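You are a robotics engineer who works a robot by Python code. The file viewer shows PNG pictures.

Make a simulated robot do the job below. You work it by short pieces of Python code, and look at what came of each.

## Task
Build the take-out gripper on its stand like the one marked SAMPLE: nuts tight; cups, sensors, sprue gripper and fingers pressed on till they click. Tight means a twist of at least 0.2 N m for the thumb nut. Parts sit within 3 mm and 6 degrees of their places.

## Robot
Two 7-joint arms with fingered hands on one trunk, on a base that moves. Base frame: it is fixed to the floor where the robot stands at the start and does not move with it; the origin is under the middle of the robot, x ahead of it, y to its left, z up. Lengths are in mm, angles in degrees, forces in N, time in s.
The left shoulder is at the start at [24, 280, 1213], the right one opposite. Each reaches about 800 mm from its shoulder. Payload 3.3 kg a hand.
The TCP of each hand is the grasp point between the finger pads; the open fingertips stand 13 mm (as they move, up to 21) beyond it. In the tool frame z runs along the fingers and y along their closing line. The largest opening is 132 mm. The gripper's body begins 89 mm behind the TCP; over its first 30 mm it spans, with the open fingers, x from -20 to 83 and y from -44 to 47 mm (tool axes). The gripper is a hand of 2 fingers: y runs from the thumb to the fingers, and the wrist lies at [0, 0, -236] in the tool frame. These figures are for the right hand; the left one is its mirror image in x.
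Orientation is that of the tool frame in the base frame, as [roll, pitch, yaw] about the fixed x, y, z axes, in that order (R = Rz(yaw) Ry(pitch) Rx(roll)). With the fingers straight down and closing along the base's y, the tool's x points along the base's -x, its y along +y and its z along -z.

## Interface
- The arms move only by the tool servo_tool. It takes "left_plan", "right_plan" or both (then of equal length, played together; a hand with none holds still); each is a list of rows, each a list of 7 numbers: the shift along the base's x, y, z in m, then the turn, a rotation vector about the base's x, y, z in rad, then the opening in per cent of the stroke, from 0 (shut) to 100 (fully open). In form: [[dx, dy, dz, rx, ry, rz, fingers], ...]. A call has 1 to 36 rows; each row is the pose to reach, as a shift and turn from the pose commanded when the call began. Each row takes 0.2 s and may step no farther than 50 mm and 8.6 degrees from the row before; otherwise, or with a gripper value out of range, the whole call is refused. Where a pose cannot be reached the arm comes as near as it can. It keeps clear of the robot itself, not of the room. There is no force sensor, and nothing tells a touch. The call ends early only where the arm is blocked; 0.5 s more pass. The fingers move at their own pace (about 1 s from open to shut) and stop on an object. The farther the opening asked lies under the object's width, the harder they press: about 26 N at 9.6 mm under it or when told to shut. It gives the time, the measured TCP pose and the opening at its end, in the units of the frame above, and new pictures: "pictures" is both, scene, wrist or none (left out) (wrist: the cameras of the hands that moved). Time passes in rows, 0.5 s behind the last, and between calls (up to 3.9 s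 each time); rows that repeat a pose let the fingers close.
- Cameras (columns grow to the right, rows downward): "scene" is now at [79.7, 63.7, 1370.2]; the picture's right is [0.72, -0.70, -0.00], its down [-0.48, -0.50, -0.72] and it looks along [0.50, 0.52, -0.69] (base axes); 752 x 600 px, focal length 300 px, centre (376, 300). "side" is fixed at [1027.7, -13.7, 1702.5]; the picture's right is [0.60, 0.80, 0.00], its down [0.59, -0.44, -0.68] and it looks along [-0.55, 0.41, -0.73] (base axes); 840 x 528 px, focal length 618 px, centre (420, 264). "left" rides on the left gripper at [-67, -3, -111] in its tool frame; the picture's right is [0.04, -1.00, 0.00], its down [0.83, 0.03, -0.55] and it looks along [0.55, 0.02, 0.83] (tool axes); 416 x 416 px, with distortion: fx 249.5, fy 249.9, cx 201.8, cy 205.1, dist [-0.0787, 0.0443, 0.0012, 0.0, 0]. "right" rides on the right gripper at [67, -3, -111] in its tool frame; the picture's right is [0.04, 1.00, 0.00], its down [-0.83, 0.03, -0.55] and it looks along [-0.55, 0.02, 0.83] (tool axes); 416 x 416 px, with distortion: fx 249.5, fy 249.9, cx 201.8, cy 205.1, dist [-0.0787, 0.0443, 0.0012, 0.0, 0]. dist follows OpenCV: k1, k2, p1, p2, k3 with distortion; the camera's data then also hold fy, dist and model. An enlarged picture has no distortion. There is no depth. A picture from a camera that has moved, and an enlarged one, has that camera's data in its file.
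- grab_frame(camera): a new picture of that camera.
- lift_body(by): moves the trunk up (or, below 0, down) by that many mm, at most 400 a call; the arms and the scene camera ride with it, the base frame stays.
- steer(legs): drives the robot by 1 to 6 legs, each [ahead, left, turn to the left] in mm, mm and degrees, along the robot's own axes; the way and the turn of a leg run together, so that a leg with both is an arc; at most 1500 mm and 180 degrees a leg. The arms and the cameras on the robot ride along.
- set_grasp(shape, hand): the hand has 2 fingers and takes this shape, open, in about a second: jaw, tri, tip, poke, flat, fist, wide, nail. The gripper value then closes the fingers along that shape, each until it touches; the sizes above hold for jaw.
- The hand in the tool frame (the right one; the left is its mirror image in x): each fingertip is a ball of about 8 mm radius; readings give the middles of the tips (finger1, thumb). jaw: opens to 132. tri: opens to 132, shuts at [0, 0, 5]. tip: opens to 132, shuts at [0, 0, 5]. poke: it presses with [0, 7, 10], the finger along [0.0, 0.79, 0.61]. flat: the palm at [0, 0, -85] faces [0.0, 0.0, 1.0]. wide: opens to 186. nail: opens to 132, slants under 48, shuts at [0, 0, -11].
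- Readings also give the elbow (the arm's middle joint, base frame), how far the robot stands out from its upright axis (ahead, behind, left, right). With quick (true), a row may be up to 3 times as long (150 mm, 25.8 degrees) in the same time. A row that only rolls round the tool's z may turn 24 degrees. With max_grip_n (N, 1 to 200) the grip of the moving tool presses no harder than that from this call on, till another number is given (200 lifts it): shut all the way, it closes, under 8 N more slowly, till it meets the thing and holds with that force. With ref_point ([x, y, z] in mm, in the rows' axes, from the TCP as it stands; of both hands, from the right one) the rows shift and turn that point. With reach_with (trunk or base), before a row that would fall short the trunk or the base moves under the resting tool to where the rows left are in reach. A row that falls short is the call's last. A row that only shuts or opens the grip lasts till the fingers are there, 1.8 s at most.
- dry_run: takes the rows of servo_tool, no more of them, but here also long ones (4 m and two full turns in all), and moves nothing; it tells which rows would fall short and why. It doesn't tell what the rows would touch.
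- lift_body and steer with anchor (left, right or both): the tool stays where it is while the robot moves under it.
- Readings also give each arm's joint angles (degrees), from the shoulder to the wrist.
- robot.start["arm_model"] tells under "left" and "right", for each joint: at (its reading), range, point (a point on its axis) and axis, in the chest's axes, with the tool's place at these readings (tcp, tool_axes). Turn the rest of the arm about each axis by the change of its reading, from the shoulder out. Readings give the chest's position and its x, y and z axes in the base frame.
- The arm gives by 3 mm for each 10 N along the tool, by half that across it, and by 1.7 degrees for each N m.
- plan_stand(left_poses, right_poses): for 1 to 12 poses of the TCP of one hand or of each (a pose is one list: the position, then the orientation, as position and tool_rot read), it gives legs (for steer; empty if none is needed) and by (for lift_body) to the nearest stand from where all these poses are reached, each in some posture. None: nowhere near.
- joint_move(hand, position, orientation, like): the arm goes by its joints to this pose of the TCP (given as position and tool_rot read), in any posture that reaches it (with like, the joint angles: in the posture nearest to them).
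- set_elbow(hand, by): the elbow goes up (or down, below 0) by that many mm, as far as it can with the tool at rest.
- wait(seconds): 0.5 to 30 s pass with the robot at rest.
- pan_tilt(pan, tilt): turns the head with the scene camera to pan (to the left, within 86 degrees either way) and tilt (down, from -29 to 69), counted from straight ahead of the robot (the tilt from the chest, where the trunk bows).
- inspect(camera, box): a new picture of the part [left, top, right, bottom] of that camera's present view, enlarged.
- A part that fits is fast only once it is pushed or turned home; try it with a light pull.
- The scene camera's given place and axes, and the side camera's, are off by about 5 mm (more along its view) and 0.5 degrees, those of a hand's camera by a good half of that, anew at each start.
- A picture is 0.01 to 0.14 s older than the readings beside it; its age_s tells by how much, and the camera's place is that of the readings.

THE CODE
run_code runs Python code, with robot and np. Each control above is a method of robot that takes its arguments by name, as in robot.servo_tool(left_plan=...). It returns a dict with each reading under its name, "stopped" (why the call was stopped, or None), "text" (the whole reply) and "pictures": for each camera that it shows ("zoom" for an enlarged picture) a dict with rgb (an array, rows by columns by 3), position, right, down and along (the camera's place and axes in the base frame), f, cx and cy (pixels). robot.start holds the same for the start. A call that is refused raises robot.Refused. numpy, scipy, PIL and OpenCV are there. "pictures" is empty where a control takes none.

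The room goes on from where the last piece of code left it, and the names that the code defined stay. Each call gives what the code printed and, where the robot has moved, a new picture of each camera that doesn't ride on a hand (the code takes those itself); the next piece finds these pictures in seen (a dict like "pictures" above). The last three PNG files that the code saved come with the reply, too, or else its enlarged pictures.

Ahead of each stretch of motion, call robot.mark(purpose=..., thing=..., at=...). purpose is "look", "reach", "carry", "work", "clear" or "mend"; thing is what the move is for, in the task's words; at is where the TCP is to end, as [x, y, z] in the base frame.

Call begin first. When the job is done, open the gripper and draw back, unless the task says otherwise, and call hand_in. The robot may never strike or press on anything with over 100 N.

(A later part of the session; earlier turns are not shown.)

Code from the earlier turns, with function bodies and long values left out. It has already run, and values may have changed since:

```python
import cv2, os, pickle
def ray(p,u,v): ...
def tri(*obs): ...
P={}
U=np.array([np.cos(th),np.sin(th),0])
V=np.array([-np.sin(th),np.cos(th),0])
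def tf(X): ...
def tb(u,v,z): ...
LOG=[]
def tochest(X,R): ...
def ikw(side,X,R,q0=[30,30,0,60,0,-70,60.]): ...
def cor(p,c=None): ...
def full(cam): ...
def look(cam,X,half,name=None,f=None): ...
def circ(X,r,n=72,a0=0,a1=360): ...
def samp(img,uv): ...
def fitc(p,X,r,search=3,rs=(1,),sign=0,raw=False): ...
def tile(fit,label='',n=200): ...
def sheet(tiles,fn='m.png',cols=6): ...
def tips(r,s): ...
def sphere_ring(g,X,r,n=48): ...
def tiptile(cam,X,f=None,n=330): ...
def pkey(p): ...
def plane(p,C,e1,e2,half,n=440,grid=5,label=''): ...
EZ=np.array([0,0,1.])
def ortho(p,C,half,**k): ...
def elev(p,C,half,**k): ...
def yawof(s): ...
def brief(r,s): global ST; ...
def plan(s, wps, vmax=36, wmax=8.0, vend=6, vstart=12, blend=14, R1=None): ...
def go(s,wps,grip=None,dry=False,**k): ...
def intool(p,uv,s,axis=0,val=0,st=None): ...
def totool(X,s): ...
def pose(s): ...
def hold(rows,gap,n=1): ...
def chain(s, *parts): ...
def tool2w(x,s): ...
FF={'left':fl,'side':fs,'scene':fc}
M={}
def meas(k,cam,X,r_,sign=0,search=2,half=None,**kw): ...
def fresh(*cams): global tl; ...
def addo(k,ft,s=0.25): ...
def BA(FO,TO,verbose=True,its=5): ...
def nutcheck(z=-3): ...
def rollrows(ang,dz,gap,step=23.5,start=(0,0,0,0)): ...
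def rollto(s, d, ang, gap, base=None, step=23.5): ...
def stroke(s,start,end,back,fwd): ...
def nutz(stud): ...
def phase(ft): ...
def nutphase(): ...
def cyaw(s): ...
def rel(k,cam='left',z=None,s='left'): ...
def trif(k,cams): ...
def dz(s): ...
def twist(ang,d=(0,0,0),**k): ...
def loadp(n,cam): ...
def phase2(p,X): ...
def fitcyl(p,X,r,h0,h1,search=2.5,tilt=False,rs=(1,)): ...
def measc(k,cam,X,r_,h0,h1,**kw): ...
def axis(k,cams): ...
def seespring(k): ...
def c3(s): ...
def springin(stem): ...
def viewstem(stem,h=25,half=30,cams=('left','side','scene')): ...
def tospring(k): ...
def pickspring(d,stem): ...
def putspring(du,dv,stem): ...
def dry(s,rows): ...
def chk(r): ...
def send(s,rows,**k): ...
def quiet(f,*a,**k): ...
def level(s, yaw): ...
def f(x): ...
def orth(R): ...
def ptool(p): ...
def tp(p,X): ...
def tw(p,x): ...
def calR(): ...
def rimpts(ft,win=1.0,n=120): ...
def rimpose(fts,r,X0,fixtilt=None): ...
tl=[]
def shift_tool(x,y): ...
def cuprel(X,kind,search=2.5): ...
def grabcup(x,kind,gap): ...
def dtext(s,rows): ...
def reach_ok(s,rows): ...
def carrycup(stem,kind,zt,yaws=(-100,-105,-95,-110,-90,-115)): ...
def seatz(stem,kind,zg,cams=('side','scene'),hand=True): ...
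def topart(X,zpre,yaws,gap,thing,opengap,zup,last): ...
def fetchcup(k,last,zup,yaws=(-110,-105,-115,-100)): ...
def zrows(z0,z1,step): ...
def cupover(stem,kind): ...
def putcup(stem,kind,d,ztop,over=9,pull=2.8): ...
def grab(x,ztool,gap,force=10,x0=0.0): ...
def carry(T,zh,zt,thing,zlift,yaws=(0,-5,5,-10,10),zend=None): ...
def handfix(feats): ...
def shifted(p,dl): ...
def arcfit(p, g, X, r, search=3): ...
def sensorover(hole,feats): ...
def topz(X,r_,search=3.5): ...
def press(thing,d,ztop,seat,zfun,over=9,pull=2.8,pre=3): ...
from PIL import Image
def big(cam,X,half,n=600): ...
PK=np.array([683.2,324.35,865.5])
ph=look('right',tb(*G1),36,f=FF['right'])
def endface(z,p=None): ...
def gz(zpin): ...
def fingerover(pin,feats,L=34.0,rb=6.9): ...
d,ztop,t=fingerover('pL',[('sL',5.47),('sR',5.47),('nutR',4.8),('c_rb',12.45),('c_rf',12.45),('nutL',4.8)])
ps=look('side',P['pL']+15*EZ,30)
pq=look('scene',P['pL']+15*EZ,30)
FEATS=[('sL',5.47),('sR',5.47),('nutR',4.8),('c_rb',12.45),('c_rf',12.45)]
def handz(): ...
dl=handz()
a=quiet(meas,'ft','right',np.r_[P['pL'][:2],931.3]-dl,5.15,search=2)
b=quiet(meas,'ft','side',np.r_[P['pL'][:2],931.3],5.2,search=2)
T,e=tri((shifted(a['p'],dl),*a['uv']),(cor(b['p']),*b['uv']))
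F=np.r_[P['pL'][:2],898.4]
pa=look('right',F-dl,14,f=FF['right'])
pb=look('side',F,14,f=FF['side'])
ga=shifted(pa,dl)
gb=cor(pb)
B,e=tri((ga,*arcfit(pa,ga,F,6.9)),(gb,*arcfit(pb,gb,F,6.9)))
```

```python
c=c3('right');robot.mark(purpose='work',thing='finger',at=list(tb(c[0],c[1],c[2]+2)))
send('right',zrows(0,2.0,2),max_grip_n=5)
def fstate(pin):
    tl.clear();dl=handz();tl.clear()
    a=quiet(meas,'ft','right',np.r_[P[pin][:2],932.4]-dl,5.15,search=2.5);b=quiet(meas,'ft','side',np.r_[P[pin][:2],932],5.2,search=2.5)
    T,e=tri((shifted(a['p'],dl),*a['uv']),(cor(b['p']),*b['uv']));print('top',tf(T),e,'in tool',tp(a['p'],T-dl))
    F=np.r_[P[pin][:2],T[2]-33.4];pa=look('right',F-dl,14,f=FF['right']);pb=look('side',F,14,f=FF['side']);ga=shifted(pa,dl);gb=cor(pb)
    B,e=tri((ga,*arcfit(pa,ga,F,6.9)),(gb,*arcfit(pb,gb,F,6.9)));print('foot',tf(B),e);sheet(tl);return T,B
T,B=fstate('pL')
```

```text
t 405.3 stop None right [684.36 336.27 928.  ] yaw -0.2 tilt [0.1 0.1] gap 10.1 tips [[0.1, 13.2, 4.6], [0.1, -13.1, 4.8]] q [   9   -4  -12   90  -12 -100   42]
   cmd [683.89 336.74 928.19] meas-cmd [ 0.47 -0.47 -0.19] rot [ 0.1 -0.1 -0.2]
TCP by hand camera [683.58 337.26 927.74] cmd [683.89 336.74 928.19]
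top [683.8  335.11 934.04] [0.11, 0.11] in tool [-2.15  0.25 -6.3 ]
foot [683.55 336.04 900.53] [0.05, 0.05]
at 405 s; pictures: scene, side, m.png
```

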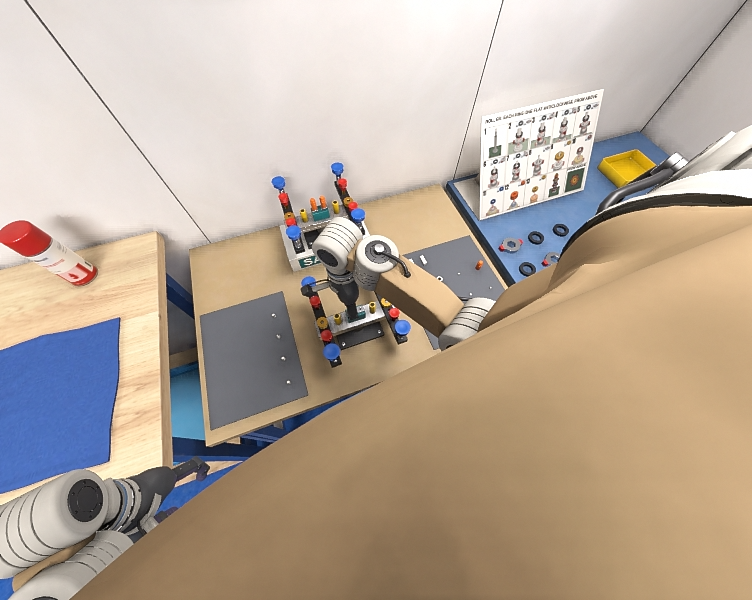

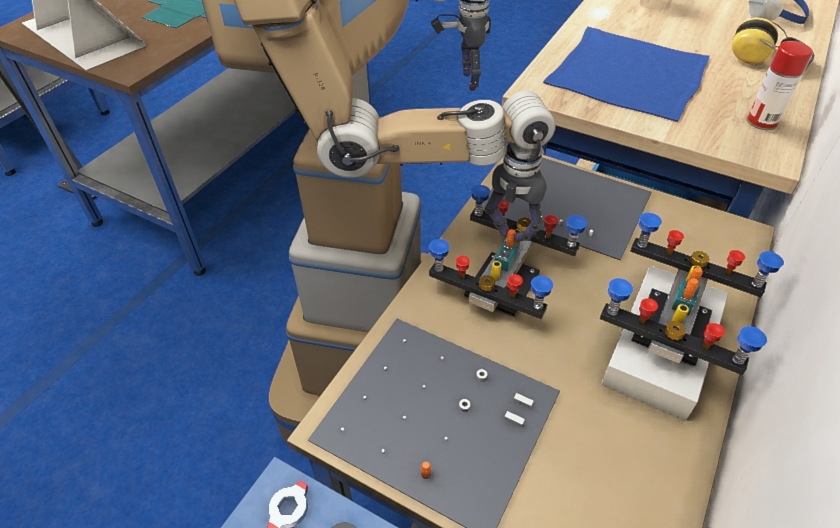

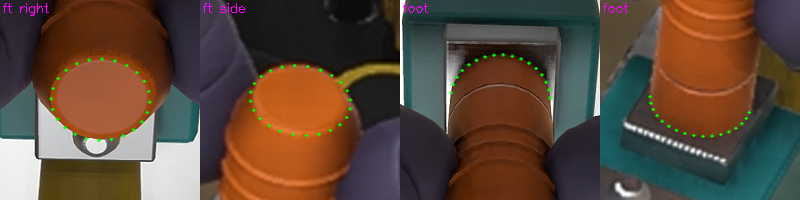

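```python
tl.clear();fresh('right','side','scene');gz(907)
pq=look('scene',tb(*PK)+25*EZ,40);ps=look('side',tb(*PK)+25*EZ,30)
Image.fromarray(np.hstack([plane(pq,tb(PK[0]-14,PK[1],885),-V,EZ,30,n=600,label='scene front face'),plane(ps,tb(PK[0]+14,PK[1],880),V,EZ,30,n=600,label='side back face'),ortho(ps,tb(PK[0],PK[1],906.5),30,n=600,label='side 906.5')])).save('pk.png')
```

```text
pin top z 906.70 du -0.90 score 0.93
at 405 s; pictures: pk.png
```

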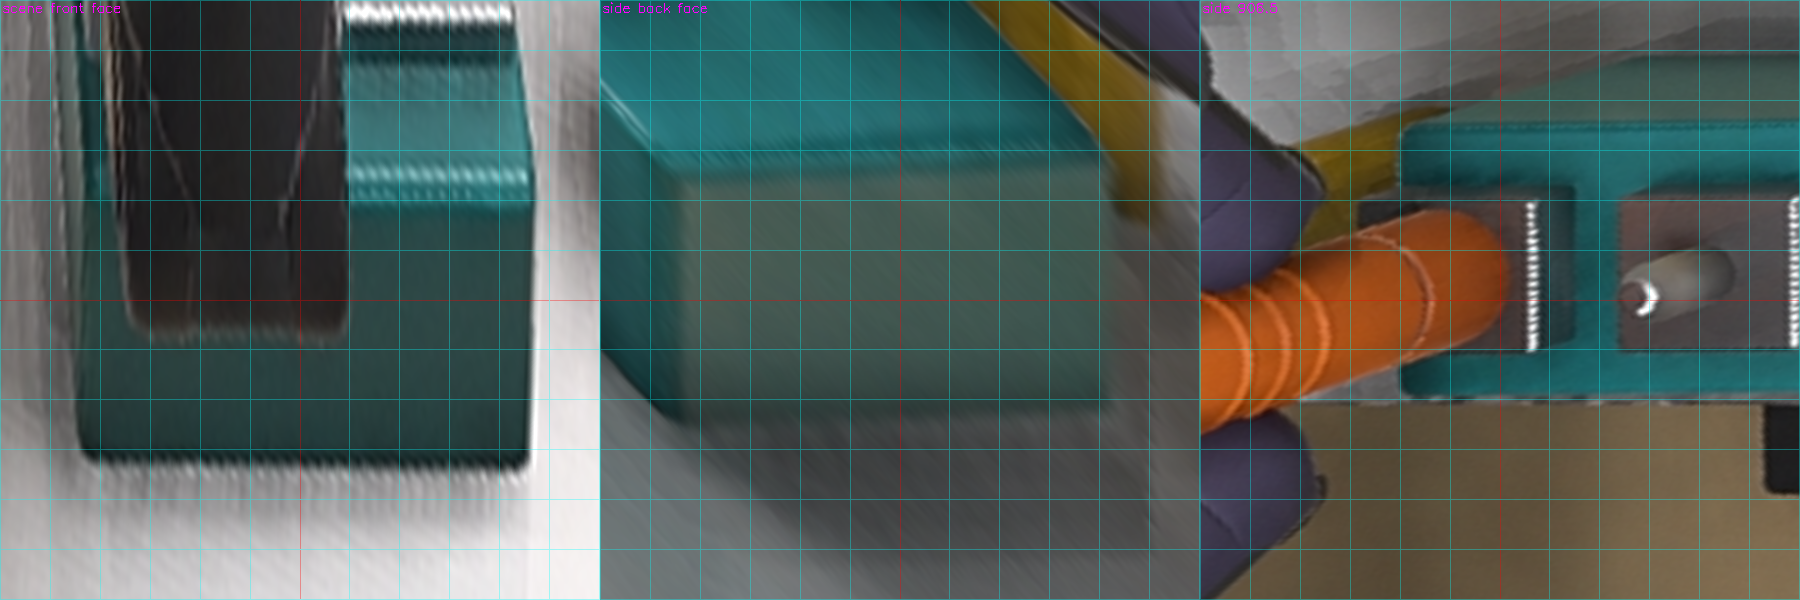

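```python
a=M['pin','right'];pul=a['p']
O,dd=ray(cor(pul),*a['uv']);print('pull state: pR ray in tool',tp(pul,a['X']))
X=tb(PK[0]+1.3,PK[1]-13,924.2);ph2=ph;ft=fitc(ph2,X,1.4,search=2.5);print('hover: pR in tool',tp(ph2,ft['X']),ft['r'])
def tooldir(p,X):
    o=tp(p,cor(p)['position']);x=tp(p,X);return o,(x-o)/np.linalg.norm(x-o)
for nm,p_,X_ in (('pull',pul,a['X']),('hover',ph2,ft['X'])):
    o,dv=tooldir(p_,X_);s=(-13.2-o[0])/dv[0];print(nm,'z in tool for x=-13.2:',o+s*dv)
print(len(LOG),type(LOG[-1]),LOG[-1].keys() if hasattr(LOG[-1],'keys') else LOG[-1])
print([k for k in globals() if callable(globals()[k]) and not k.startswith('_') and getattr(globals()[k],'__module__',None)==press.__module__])
```

```text
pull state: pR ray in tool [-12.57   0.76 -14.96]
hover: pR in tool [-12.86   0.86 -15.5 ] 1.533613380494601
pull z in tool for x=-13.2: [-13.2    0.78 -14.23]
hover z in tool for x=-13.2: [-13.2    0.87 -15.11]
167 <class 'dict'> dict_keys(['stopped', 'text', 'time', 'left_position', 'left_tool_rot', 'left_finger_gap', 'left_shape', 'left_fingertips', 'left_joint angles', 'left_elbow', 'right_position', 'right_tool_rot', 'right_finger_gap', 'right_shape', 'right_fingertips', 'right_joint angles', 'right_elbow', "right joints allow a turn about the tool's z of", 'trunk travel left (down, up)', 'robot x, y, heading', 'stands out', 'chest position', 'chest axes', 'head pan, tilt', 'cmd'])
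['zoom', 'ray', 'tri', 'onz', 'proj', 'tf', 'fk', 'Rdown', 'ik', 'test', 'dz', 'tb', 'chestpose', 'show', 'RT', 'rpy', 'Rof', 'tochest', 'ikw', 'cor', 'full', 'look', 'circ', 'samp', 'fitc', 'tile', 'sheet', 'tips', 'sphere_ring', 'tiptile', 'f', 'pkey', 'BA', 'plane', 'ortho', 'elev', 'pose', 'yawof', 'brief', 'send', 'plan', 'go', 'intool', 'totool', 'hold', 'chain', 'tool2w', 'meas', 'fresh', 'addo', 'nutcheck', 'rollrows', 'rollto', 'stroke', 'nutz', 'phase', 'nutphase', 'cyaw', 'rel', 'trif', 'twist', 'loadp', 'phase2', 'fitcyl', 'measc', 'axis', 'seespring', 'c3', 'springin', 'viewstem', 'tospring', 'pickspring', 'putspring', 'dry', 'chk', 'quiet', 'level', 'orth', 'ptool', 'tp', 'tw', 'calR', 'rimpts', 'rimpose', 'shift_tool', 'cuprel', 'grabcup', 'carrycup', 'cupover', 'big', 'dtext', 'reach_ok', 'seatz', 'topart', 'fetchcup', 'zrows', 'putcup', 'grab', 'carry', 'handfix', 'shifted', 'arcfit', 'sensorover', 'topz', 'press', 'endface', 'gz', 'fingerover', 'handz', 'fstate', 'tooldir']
at 405 s; pictures: none, as the robot has not moved
```

```python
for i,L in enumerate(LOG):
    if i<85: continue
    cm=L['cmd'];out=f"{i} t{L['time']:.0f}"
    for s in ('left','right'):
        try: c=tf(np.array(cm[s][0]))
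        except Exception as e: c=None
        if c is None: continue
        prev=LOG[i-1]['cmd'];pc=tf(np.array(prev[s][0]))
        if np.linalg.norm(c-pc)>0.01 or abs(L[s+'_finger_gap']-LOG[i-1][s+'_finger_gap'])>3:
            m=tf(np.array(L[s+'_position']));out+=f" {s[0]} ({c[0]:.0f},{c[1]:.0f},{c[2]:.1f}) dz {m[2]-c[2]:+.1f} gap {L[s+'_finger_gap']:.0f}"
    print(out)
```

```text
85 t245 r (635,406,918.7) dz +0.5 gap 18
86 t246 r (635,406,910.2) dz +4.4 gap 19
87 t247 r (635,406,920.2) dz -2.0 gap 17
88 t248 r (635,406,920.2) dz +0.9 gap 35
89 t252 r (589,114,846.0) dz +1.1 gap 44
90 t254 r (589,114,827.4) dz +0.7 gap 28
91 t258 r (777,410,944.4) dz -0.3 gap 28
92 t259 r (776,411,933.0) dz +0.1 gap 28
93 t260 r (776,411,924.5) dz +2.9 gap 29
94 t262 r (776,411,934.5) dz -2.9 gap 27
95 t262 r (776,411,934.5) dz +1.9 gap 48
96 t267 r (589,50,846.0) dz -0.2 gap 47
97 t269 r (590,48,827.2) dz -0.0 gap 29
98 t273 r (589,405,944.4) dz -0.6 gap 29
99 t274 r (590,405,933.1) dz +0.1 gap 29
100 t276 r (590,405,924.6) dz +4.3 gap 29
101 t277 r (590,405,934.6) dz +0.2 gap 26
102 t278 r (590,405,943.5) dz +0.0 gap 27
103 t279 r (590,405,933.0) dz +0.2 gap 27
104 t281 r (590,405,922.5) dz +5.3 gap 28
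105 t282 r (590,405,934.5) dz +0.9 gap 27
106 t283 r (590,405,942.5) dz +1.0 gap 27
107 t284 r (590,405,932.4) dz -1.1 gap 27
108 t286 r (590,405,919.4) dz +7.8 gap 28
109 t287 r (590,405,931.7) dz -1.3 gap 26
110 t288 r (590,405,931.7) dz +1.1 gap 47
111 t293 r (664,-15,846.0) dz -1.0 gap 37
112 t295 r (664,-15,827.3) dz +0.2 gap 20
113 t298 r (731,242,930.8) dz +0.5 gap 19
114 t299 r (732,242,917.6) dz -0.3 gap 19
115 t300 r (732,242,905.6) dz +7.7 gap 21
116 t302 r (732,242,917.9) dz -1.8 gap 18
117 t303 r (732,242,917.9) dz -0.1 gap 36
118 t306 r (664,-80,846.0) dz +0.8 gap 36
119 t308 r (664,-81,827.5) dz -1.2 gap 19
120 t312 r (636,239,930.8) dz -2.0 gap 18
121 t313 r (635,240,918.1) dz +0.8 gap 18
122 t314 r (635,240,906.1) dz +6.6 gap 19
123 t316 r (635,240,918.3) dz -2.5 gap 19
124 t317 r (635,240,918.3) dz -0.7 gap 36
125 t320 r (589,-15,846.0) dz +0.0 gap 44
126 t322 r (589,-16,827.2) dz +0.4 gap 29
127 t326 r (777,243,944.4) dz -0.9 gap 28
128 t327 r (777,244,932.9) dz -0.3 gap 28
129 t328 r (777,244,920.9) dz +4.6 gap 29
130 t330 r (777,244,933.0) dz -2.2 gap 26
131 t331 r (777,244,933.0) dz -0.3 gap 48
132 t335 r (589,-80,846.0) dz -0.7 gap 47
133 t337 r (590,-81,828.0) dz -1.6 gap 29
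134 t340 r (590,238,944.4) dz -0.4 gap 28
135 t341 r (590,238,933.5) dz -0.5 gap 28
136 t343 r (590,238,921.5) dz +5.2 gap 29
137 t344 r (590,238,933.1) dz -2.0 gap 27
138 t345 r (590,238,933.1) dz -0.9 gap 45
139 t349 r (738,115,868.0) dz +0.3 gap 27
140 t351 r (739,115,848.0) dz +0.6 gap 13
141 t355 r (683,370,913.0) dz -1.2 gap 14
142 t357 r (683,371,900.1) dz -0.9 gap 14
143 t358 r (683,371,888.1) dz +5.7 gap 14
144 t359 r (683,371,899.6) dz -2.1 gap 13
145 t360 r (683,371,899.6) dz -1.2 gap 28
146 t364 r (738,50,868.0) dz +1.1 gap 28
147 t366 r (740,49,847.7) dz -0.1 gap 12
148 t370 r (683,279,913.0) dz +1.7 gap 12
149 t371 r (684,279,898.7) dz -1.0 gap 12
150 t373 r (684,279,886.7) dz +7.6 gap 13
151 t374 r (684,279,898.2) dz -1.3 gap 11
152 t375 r (684,279,898.2) dz +0.1 gap 28
153 t379 r (818,86,863.0) dz +0.1 gap 43
154 t381 r (819,85,841.5) dz -0.4 gap 24
155 t385 r (684,324,908.0) dz -1.4 gap 23
156 t386 r (683,324,892.4) dz +1.0 gap 23
157 t388 r (683,324,879.4) dz +8.3 gap 24
158 t389 r (683,324,892.8) dz -1.6 gap 23
159 t390 r (683,324,892.8) dz +0.2 gap 40
160 t394 r (738,-15,853.0) dz -1.1 gap 29
161 t397 r (740,-15,833.0) dz +1.2 gap 11
162 t400 r (683,338,941.5) dz +1.2 gap 11
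163 t402 r (684,337,927.2) dz +1.3 gap 11
164 t404 r (684,337,915.2) dz +8.4 gap 11
165 t405 r (684,337,926.2) dz +0.1 gap 10
166 t405 r (684,337,928.2) dz -0.2 gap 10
at 405 s; pictures: none, as the robot has not moved
```

```python
c=c3('right');robot.mark(purpose='mend',thing='sprue gripper',at=list(tb(683.0,324.0,889.5)))
rows=chain('right',('go',[(c[0]-.3,c[1]+.5,c[2]-3.6,0,0)],dict(vmax=4)),('grip',42,1),('go',[(683.1,326,912,0,42),(683.1,324.0,902,0,42),(683.1,324.0,889.3,0,41)],dict(vmax=14,blend=5,vend=4)))
print(reach_ok('right',rows),len(rows))
send('right',rows)
tl.clear();dl=handz();gz(907)
X=tb(PK[0],PK[1]-13,906.5);a=quiet(meas,'pin','right',X-dl,1.4,search=2,half=6);print('pR',tf(a['X']+dl),'in tool',tp(a['p'],a['X']))
ps=look('side',tb(*PK)+25*EZ,45)
Image.fromarray(np.hstack([cv2.resize(FF['right']['rgb'],(700,700)),cv2.resize(ps['rgb'],(1114,700))])).save('h.png')
```

```text
True 6
t 407.8 stop None right [682.01 324.39 890.1 ] yaw -0.2 tilt [0.1 0.1] gap 37.8 tips [[-1.1, 26.3, 4.8], [-0.1, -28.0, 4.5]] q [  8  -2 -12  84 -12 -92  42]
   cmd [683.1 324.  889.3] meas-cmd [-1.09  0.39  0.8 ] rot [ 0.1 -0.1 -0.2]
TCP by hand camera [682.31 324.23 889.64] cmd [683.1 324.  889.3]
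   pin top z 907.80 du -0.50 score 0.95
pR [678.21 310.51 906.5 ] in tool [-13.72  -3.99 -16.89]
at 408 s; pictures: scene, side, h.png
```

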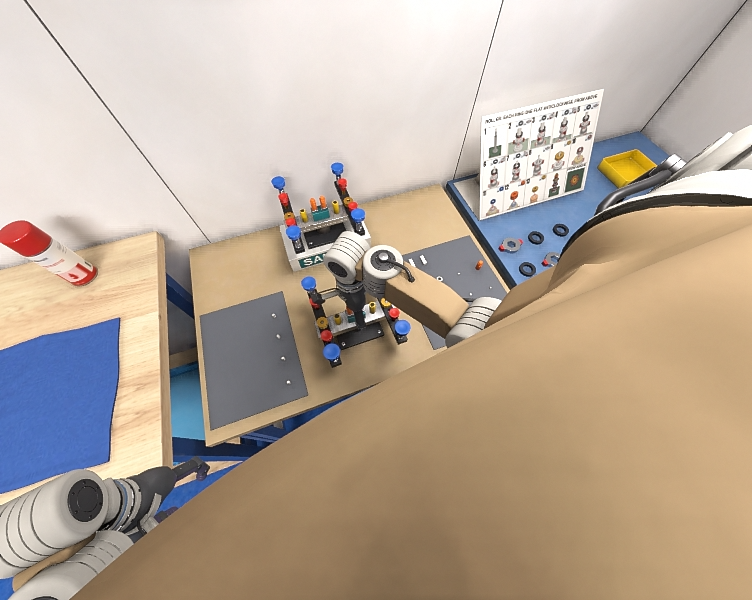

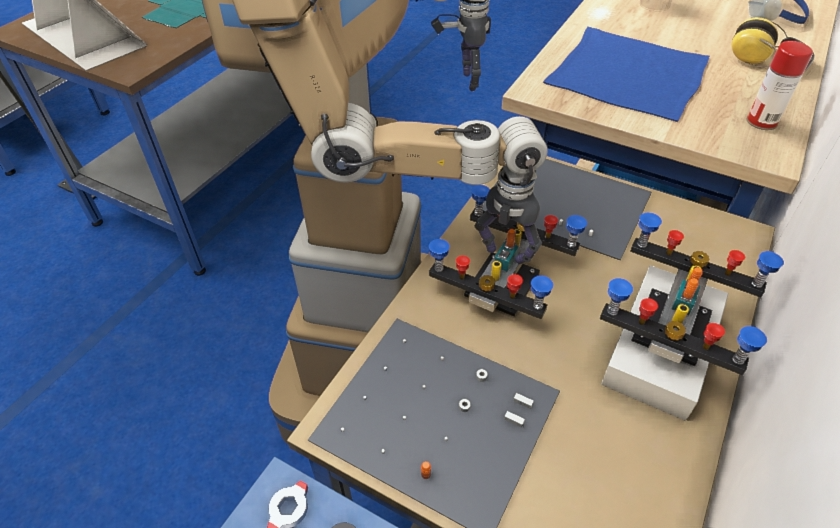

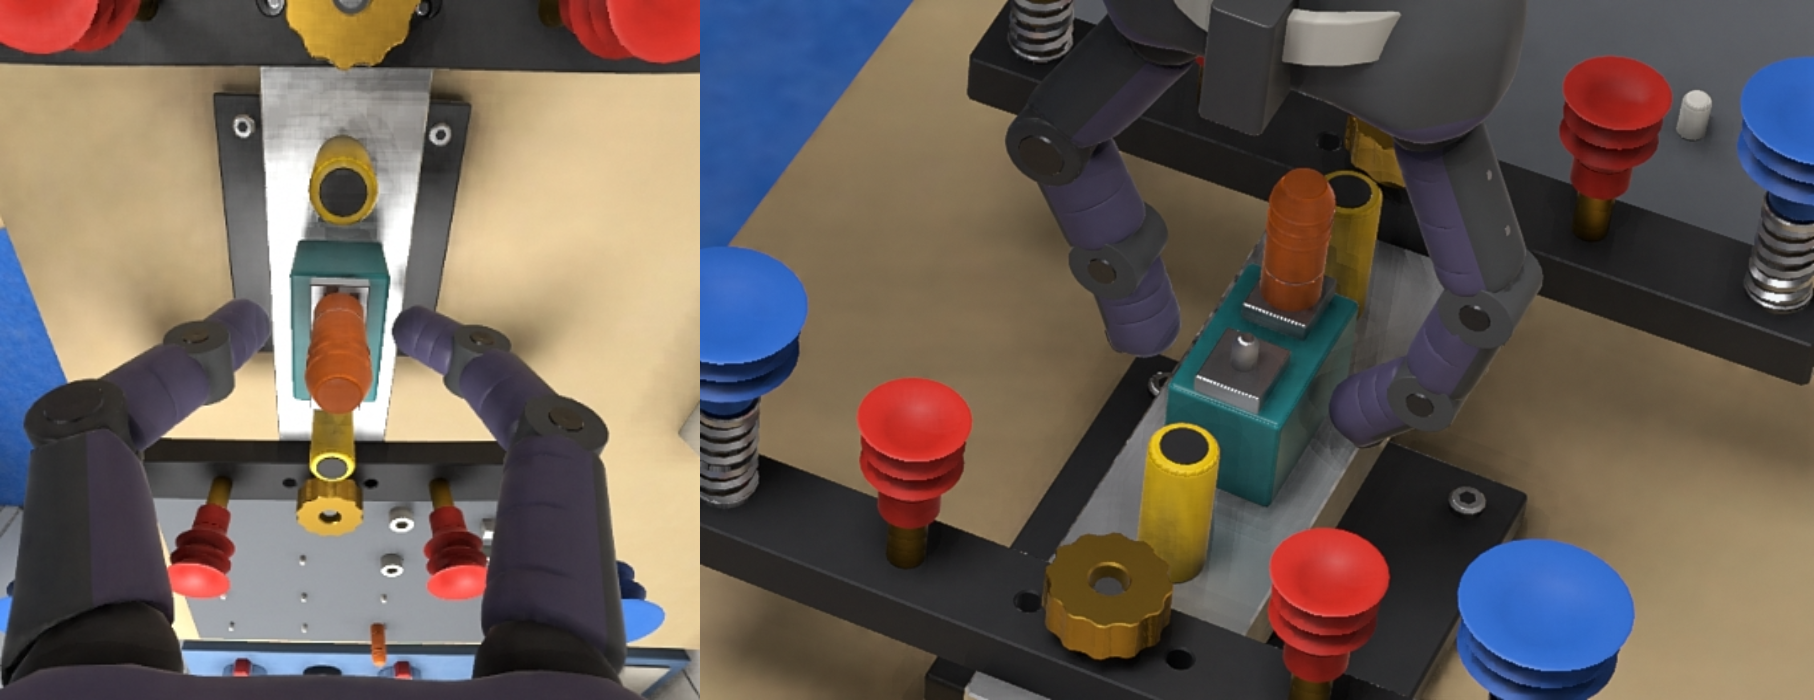

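```python
fresh('side','scene')
pq=look('scene',tb(*PK)+25*EZ,40);ps=look('side',tb(*PK)+25*EZ,30)
Image.fromarray(np.hstack([plane(pq,tb(PK[0]-14,PK[1],885),-V,EZ,30,n=600,label='scene front face'),plane(ps,tb(PK[0]+14,PK[1],880),V,EZ,30,n=600,label='side back face'),ortho(ps,tb(PK[0],PK[1],906.5),30,n=600,label='side 906.5')])).save('pk.png')
tl.clear();dl=handz();tl.clear()
Xt=np.r_[P['pL'][:2],932.4]
a=quiet(meas,'ft','right',Xt-dl,5.15,search=2.5);b=quiet(meas,'ft','side',Xt,5.2,search=2.5)
T,e=tri((shifted(a['p'],dl),*a['uv']),(cor(b['p']),*b['uv']));print('top',tf(T),e,'in tool',tp(a['p'],T-dl));sheet(tl)
ph=look('right',tb(PK[0],PK[1],893),36,f=FF['right']);Cc=tb(PK[0],PK[1],893.4)-dl
Image.fromarray(np.hstack([ortho(ph,Cc,30,n=600,label='hand 893.4'),ortho(ph,Cc+5*EZ,30,n=600,label='hand 898.4')])).save('g.png')
```

```text
TCP by hand camera [682.31 324.23 889.64] cmd [683.1 324.  889.3]
top [683.23 336.96 933.53] [0.1, 0.1] in tool [ 12.79   0.97 -43.87]
at 408 s; pictures: pk.png, m.png, g.png
```

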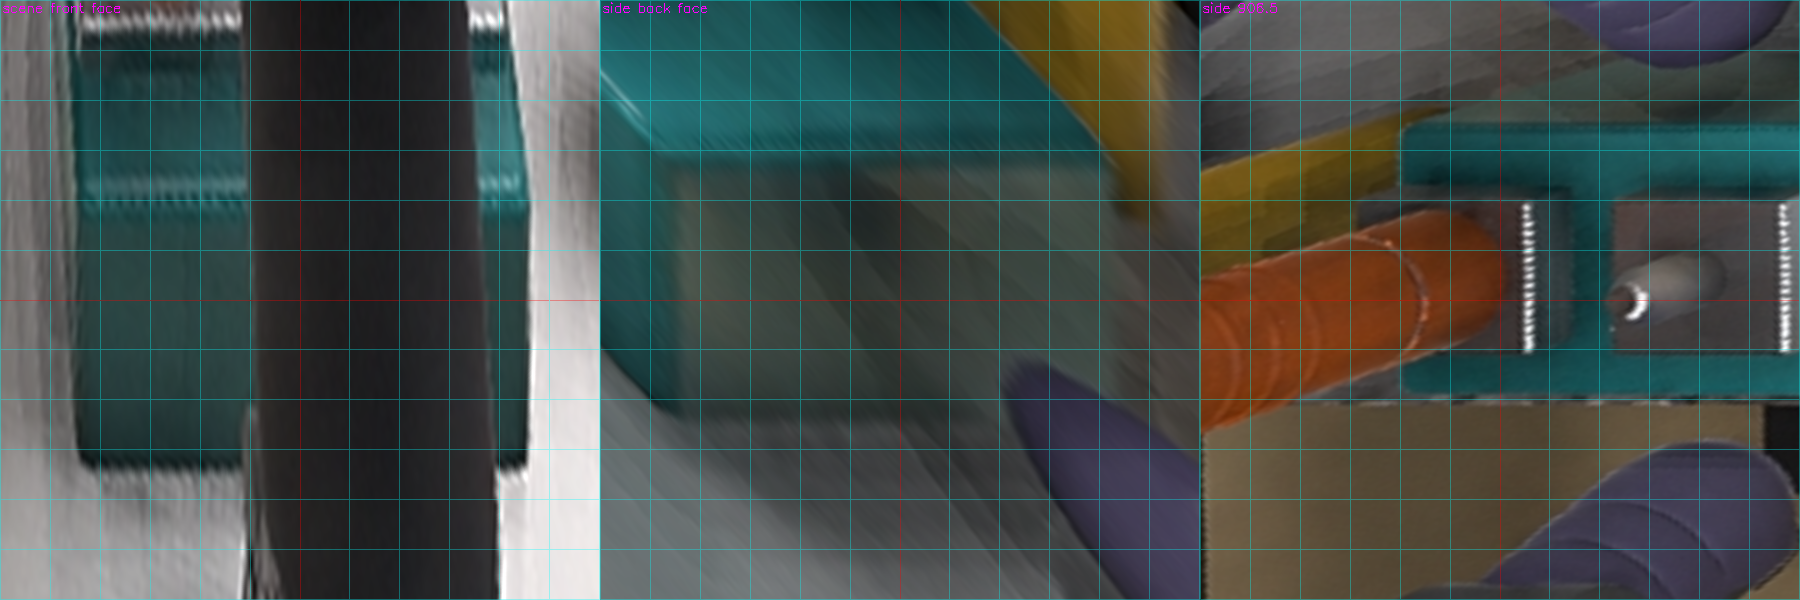

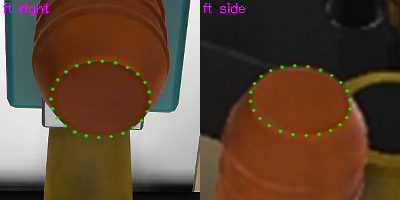

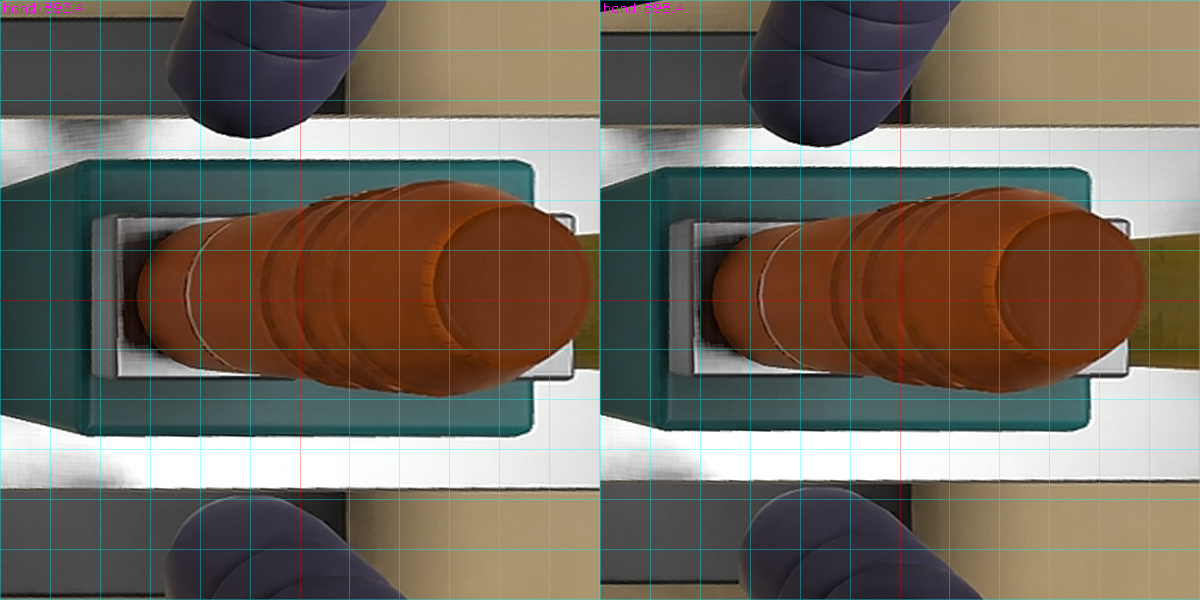

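```python
c=c3('right');robot.mark(purpose='mend',thing='sprue gripper',at=list(tb(c[0]+.7,c[1],c[2]+12)))
rows=chain('right',('go',[(c[0]+.7,c[1],c[2],0,36)],dict(vmax=14)),('grip',0,1),('go',[(c[0]+.7,c[1],c[2]+12,0,0)],dict(vmax=6,vstart=4)))
send('right',rows,max_grip_n=14)
tl.clear();dl=handz();gz(919.5);tl.clear()
Xt=np.r_[P['pL'][:2],945]
a=quiet(meas,'ft','right',Xt-dl,5.15,search=2.5);b=quiet(meas,'ft','side',Xt,5.2,search=2.5)
T,e=tri((shifted(a['p'],dl),*a['uv']),(cor(b['p']),*b['uv']));print('top',tf(T),e,'in tool',tp(a['p'],T-dl));sheet(tl)
pq=look('scene',tb(*PK)+25*EZ,40);ps=look('side',tb(*PK)+25*EZ,36)
Image.fromarray(np.hstack([plane(pq,tb(PK[0]-14,PK[1],890),-V,EZ,30,n=600,label='scene front face'),plane(ps,tb(PK[0]+14,PK[1],890),V,EZ,30,n=600,label='side back face'),plane(ps,tb(PK[0],PK[1]-22.9,890),U,EZ,30,n=600,label='end face')])).save('pk.png')
```

```text
t 409.7 stop None right [682.96 324.07 901.  ] yaw -0.2 tilt [0.1 0.1] gap 23.5 tips [[-0.6, 18.9, 4.2], [-0.3, -20.9, 3.8]] q [  8  -2 -11  86 -12 -94  42]
   cmd [683.8 324.  901.3] meas-cmd [-0.84  0.07 -0.3 ] rot [ 0.1 -0.1 -0.2]
TCP by hand camera [683.08 324.08 900.43] cmd [683.8 324.  901.3]
   pin top z 919.60 du -0.80 score 0.96
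top [682.96 337.47 944.83] [0.19, 0.19] in tool [ 13.41  -0.17 -44.4 ]
at 410 s; pictures: scene, side, m.png, pk.png
```

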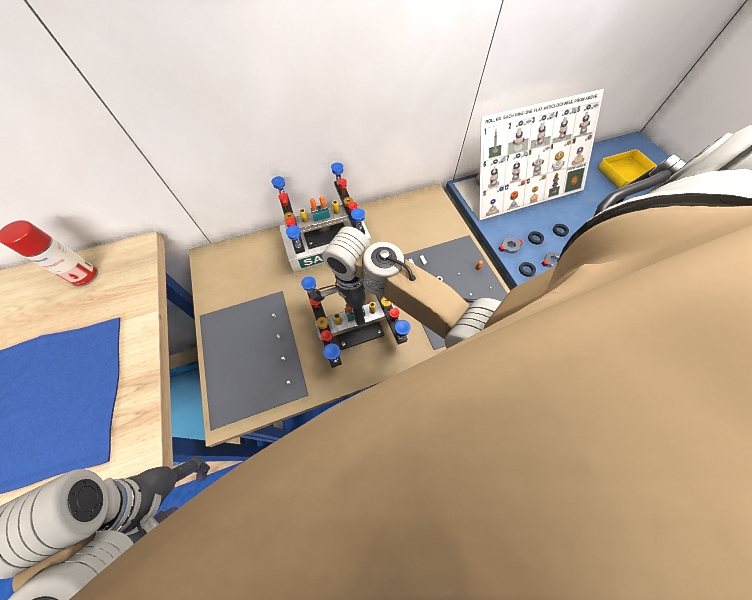

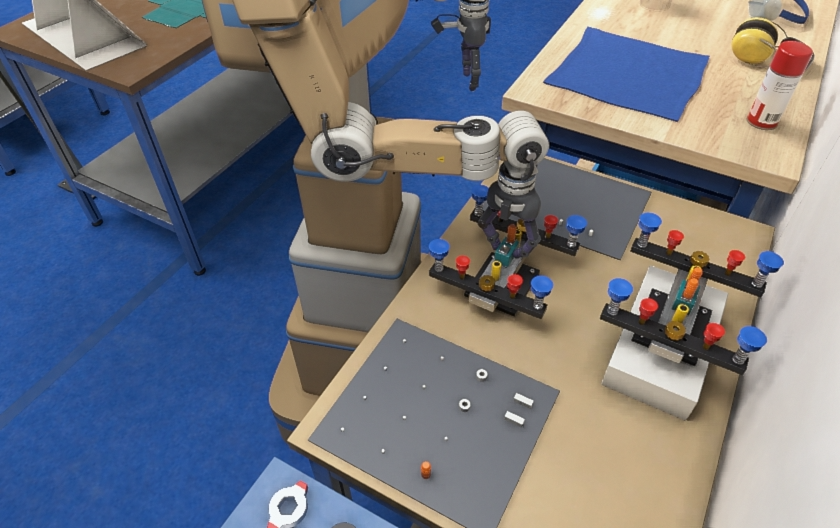

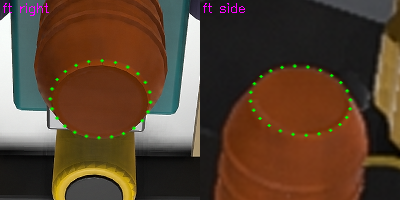

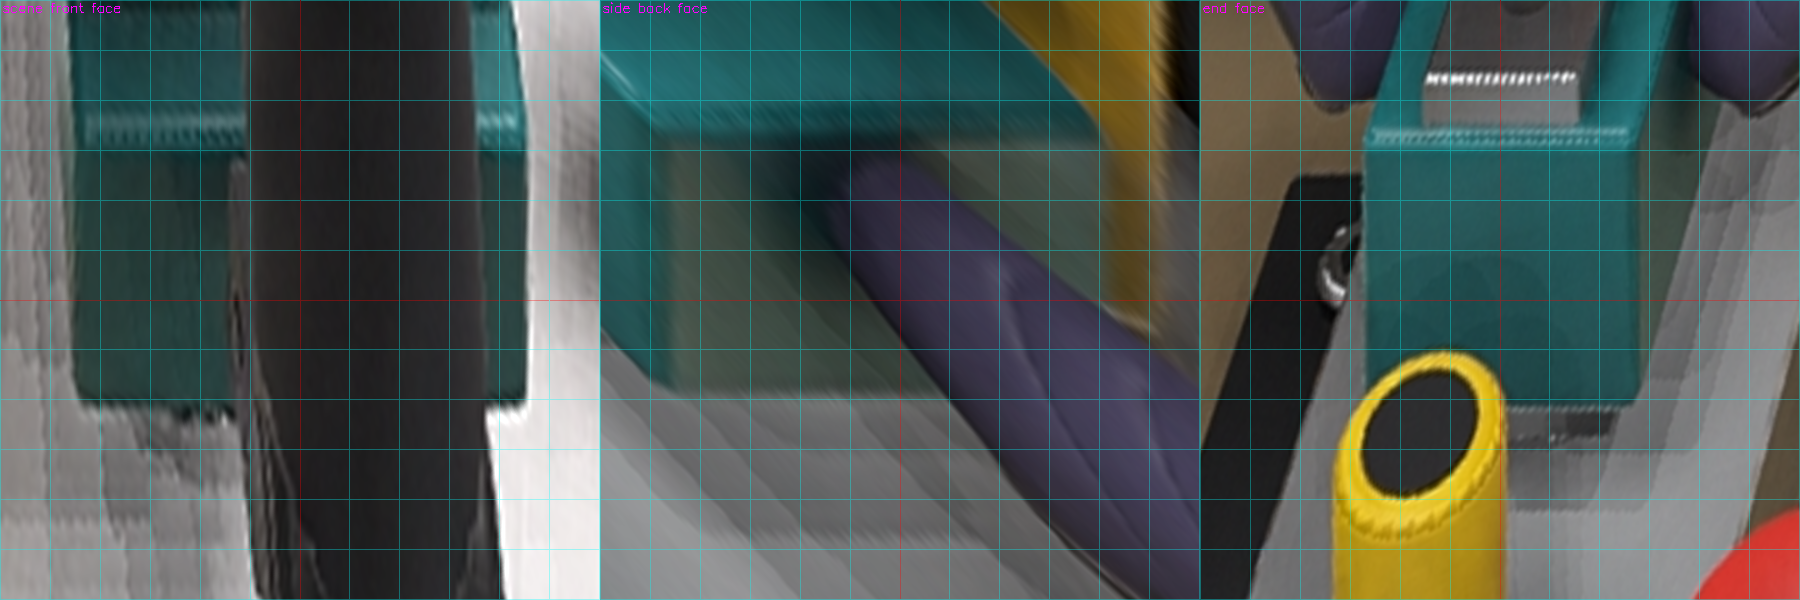

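```python
def gstate(zg=932.0):
    tl.clear();dl=handz();tl.clear();gz(zg-25);Xt=np.r_[P['pL'][:2],zg]
    a=quiet(meas,'ft','right',Xt-dl,5.15,search=2.5);b=quiet(meas,'ft','side',Xt,5.2,search=2.5)
    T,e=tri((shifted(a['p'],dl),*a['uv']),(cor(b['p']),*b['uv']));print('finger top',tf(T),e,'in tool',tp(a['p'],T-dl));sheet(tl);return tf(T)
c=c3('right');robot.mark(purpose='work',thing='sprue gripper',at=list(tb(c[0],c[1],876)))
go('right',[(c[0]+.1,c[1],890.5,0,0)],vmax=4,vstart=3,vend=3)
T=gstate(935)
assert T[2]<936.3
send('right',[[0,0,0,0,0,0,0]]+zrows(890.5,875.5,2.5),max_grip_n=200)
T=gstate(932)
pq=look('scene',tb(*PK)+25*EZ,40);ps=look('side',tb(*PK)+25*EZ,36)
Image.fromarray(np.hstack([plane(pq,tb(PK[0]-14,PK[1],885),-V,EZ,30,n=600,label='scene front face'),plane(ps,tb(PK[0]+14,PK[1],880),V,EZ,30,n=600,label='side back face')])).save('pk.png')
```

```text
t 410.6 stop None right [683.44 323.42 892.4 ] yaw -0.2 tilt [0.1 0.1] gap 23.5 tips [[-0.6, 18.9, 4.2], [-0.3, -20.9, 3.8]] q [  8  -2 -12  84 -12 -92  42]
   cmd [683.9 324.  890.5] meas-cmd [-0.46 -0.58  1.9 ] rot [ 0.1 -0.1 -0.2]
TCP by hand camera [682.96 323.71 891.71] cmd [683.9 324.  890.5]
   pin top z 910.40 du -1.20 score 0.96
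finger top [682.92 336.82 936.33] [0.06, 0.06] in tool [ 13.11  -0.05 -44.62]
Traceback (most recent call last):
  File "code155", line 8, in <module>
    assert T[2]<936.3
           ^^^^^^^^^^
AssertionError
at 411 s; pictures: scene, side, m.png
```

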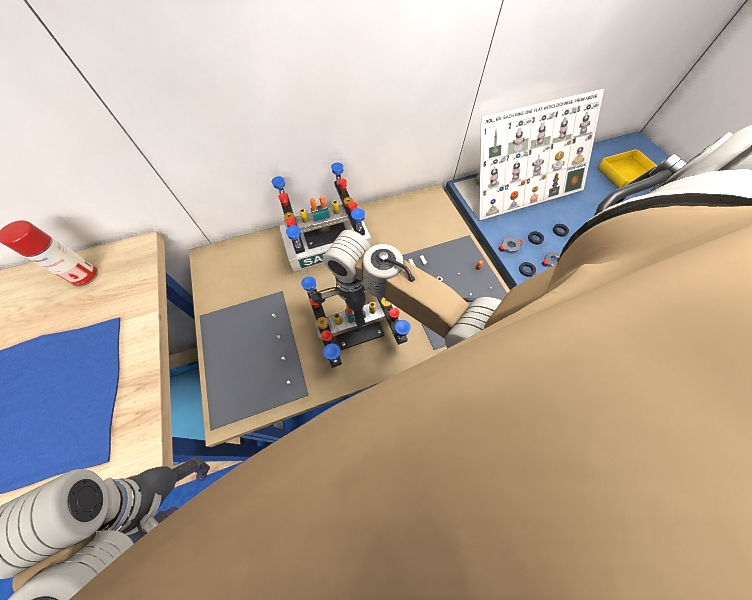

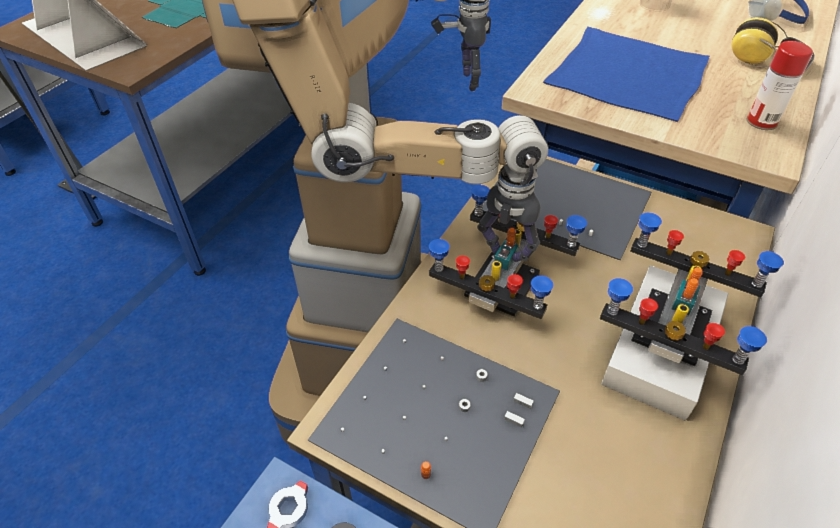

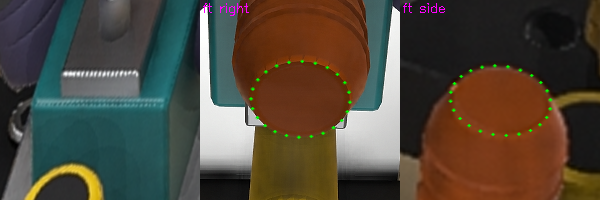

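```python
send('right',[[0,0,0,0,0,0,0]]+zrows(890.5,875,2.6),max_grip_n=200)
T=gstate(932)
pq=look('scene',tb(*PK)+25*EZ,40);ps=look('side',tb(*PK)+25*EZ,36)
Image.fromarray(np.hstack([plane(pq,tb(PK[0]-14,PK[1],885),-V,EZ,30,n=600,label='scene front face'),plane(ps,tb(PK[0]+14,PK[1],880),V,EZ,30,n=600,label='side back face')])).save('pk.png')
```

```text
t 412.3 stop None right [684.09 324.88 886.2 ] yaw -0.2 tilt [0.3 0.2] gap 25.2 tips [[-0.5, 16.9, 4.2], [-0.1, -19.6, 4.1]] q [  8  -2 -12  82 -11 -90  42]
   cmd [683.9 324.  875. ] meas-cmd [ 0.19  0.88 11.2 ] rot [ 0.2 -0.3 -0.2]
TCP by hand camera [683.23 324.38 885.33] cmd [683.9 324.  875. ]
   pin top z 907.10 du -1.00 score 0.95
finger top [683.26 337.5  932.  ] [0.0, 0.0] in tool [ 13.21   0.18 -46.65]
at 412 s; pictures: scene, side, m.png, pk.png
```

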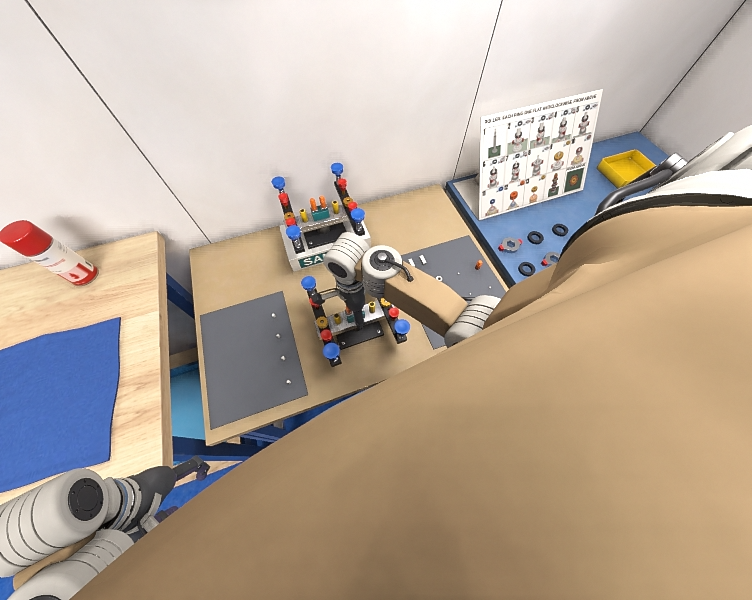

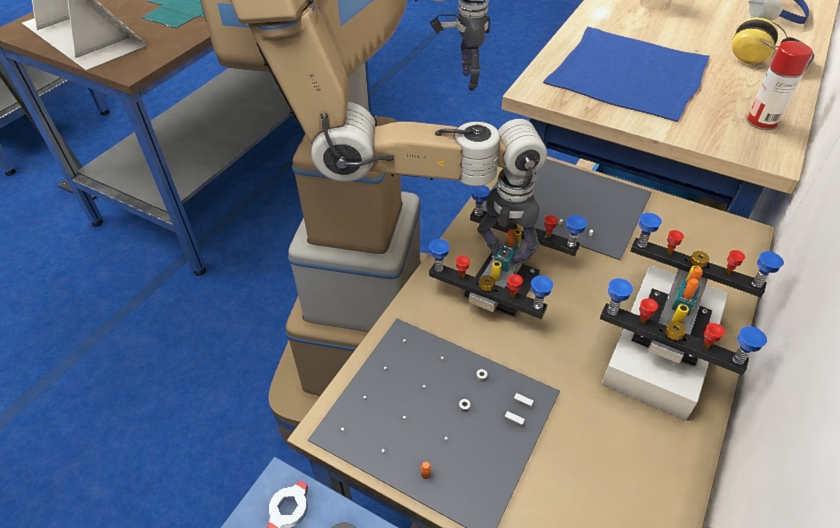

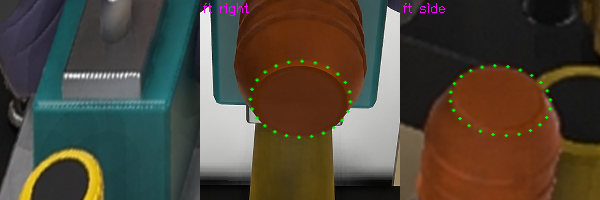

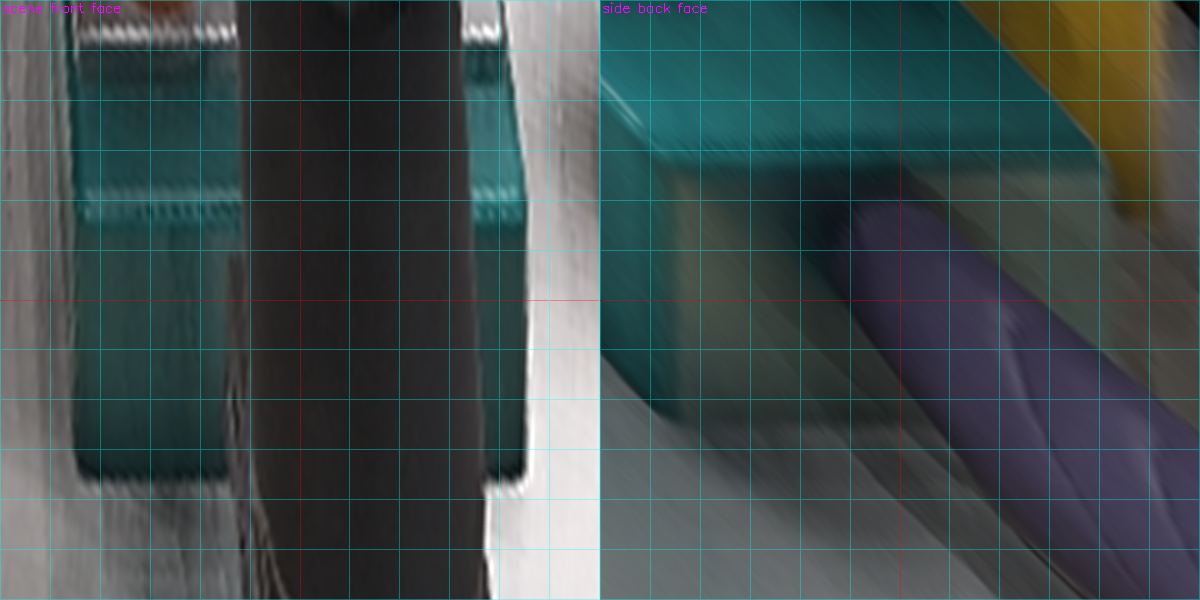

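```python
c=c3('right');robot.mark(purpose='work',thing='sprue gripper',at=list(tb(c[0],c[1],891.2)))
send('right',zrows(875,891.2,3.3),max_grip_n=5)
T=gstate(932)
pq=look('scene',tb(*PK)+25*EZ,40);ps=look('side',tb(*PK)+25*EZ,36)
Image.fromarray(np.hstack([plane(pq,tb(PK[0]-14,PK[1],885),-V,EZ,30,n=600,label='scene front face'),plane(ps,tb(PK[0]+14,PK[1],880),V,EZ,30,n=600,label='side back face')])).save('pk.png')
```

```text
t 413.8 stop None right [683.39 324.54 890.4 ] yaw -0.2 tilt [0.1 0.1] gap 23.4 tips [[-0.8, 19.8, 6.1], [0.2, -19.9, 5.5]] q [  8  -2 -12  84 -12 -92  42]
   cmd [683.9 324.  891.2] meas-cmd [-0.51  0.54 -0.8 ] rot [ 0.1 -0.1 -0.2]
TCP by hand camera [683.2  324.01 889.89] cmd [683.9 324.  891.2]
   pin top z 907.00 du -1.10 score 0.95
finger top [683.16 337.5  932.  ] [0.08, 0.08] in tool [ 13.53   0.02 -42.1 ]
at 414 s; pictures: scene, side, m.png, pk.png
```

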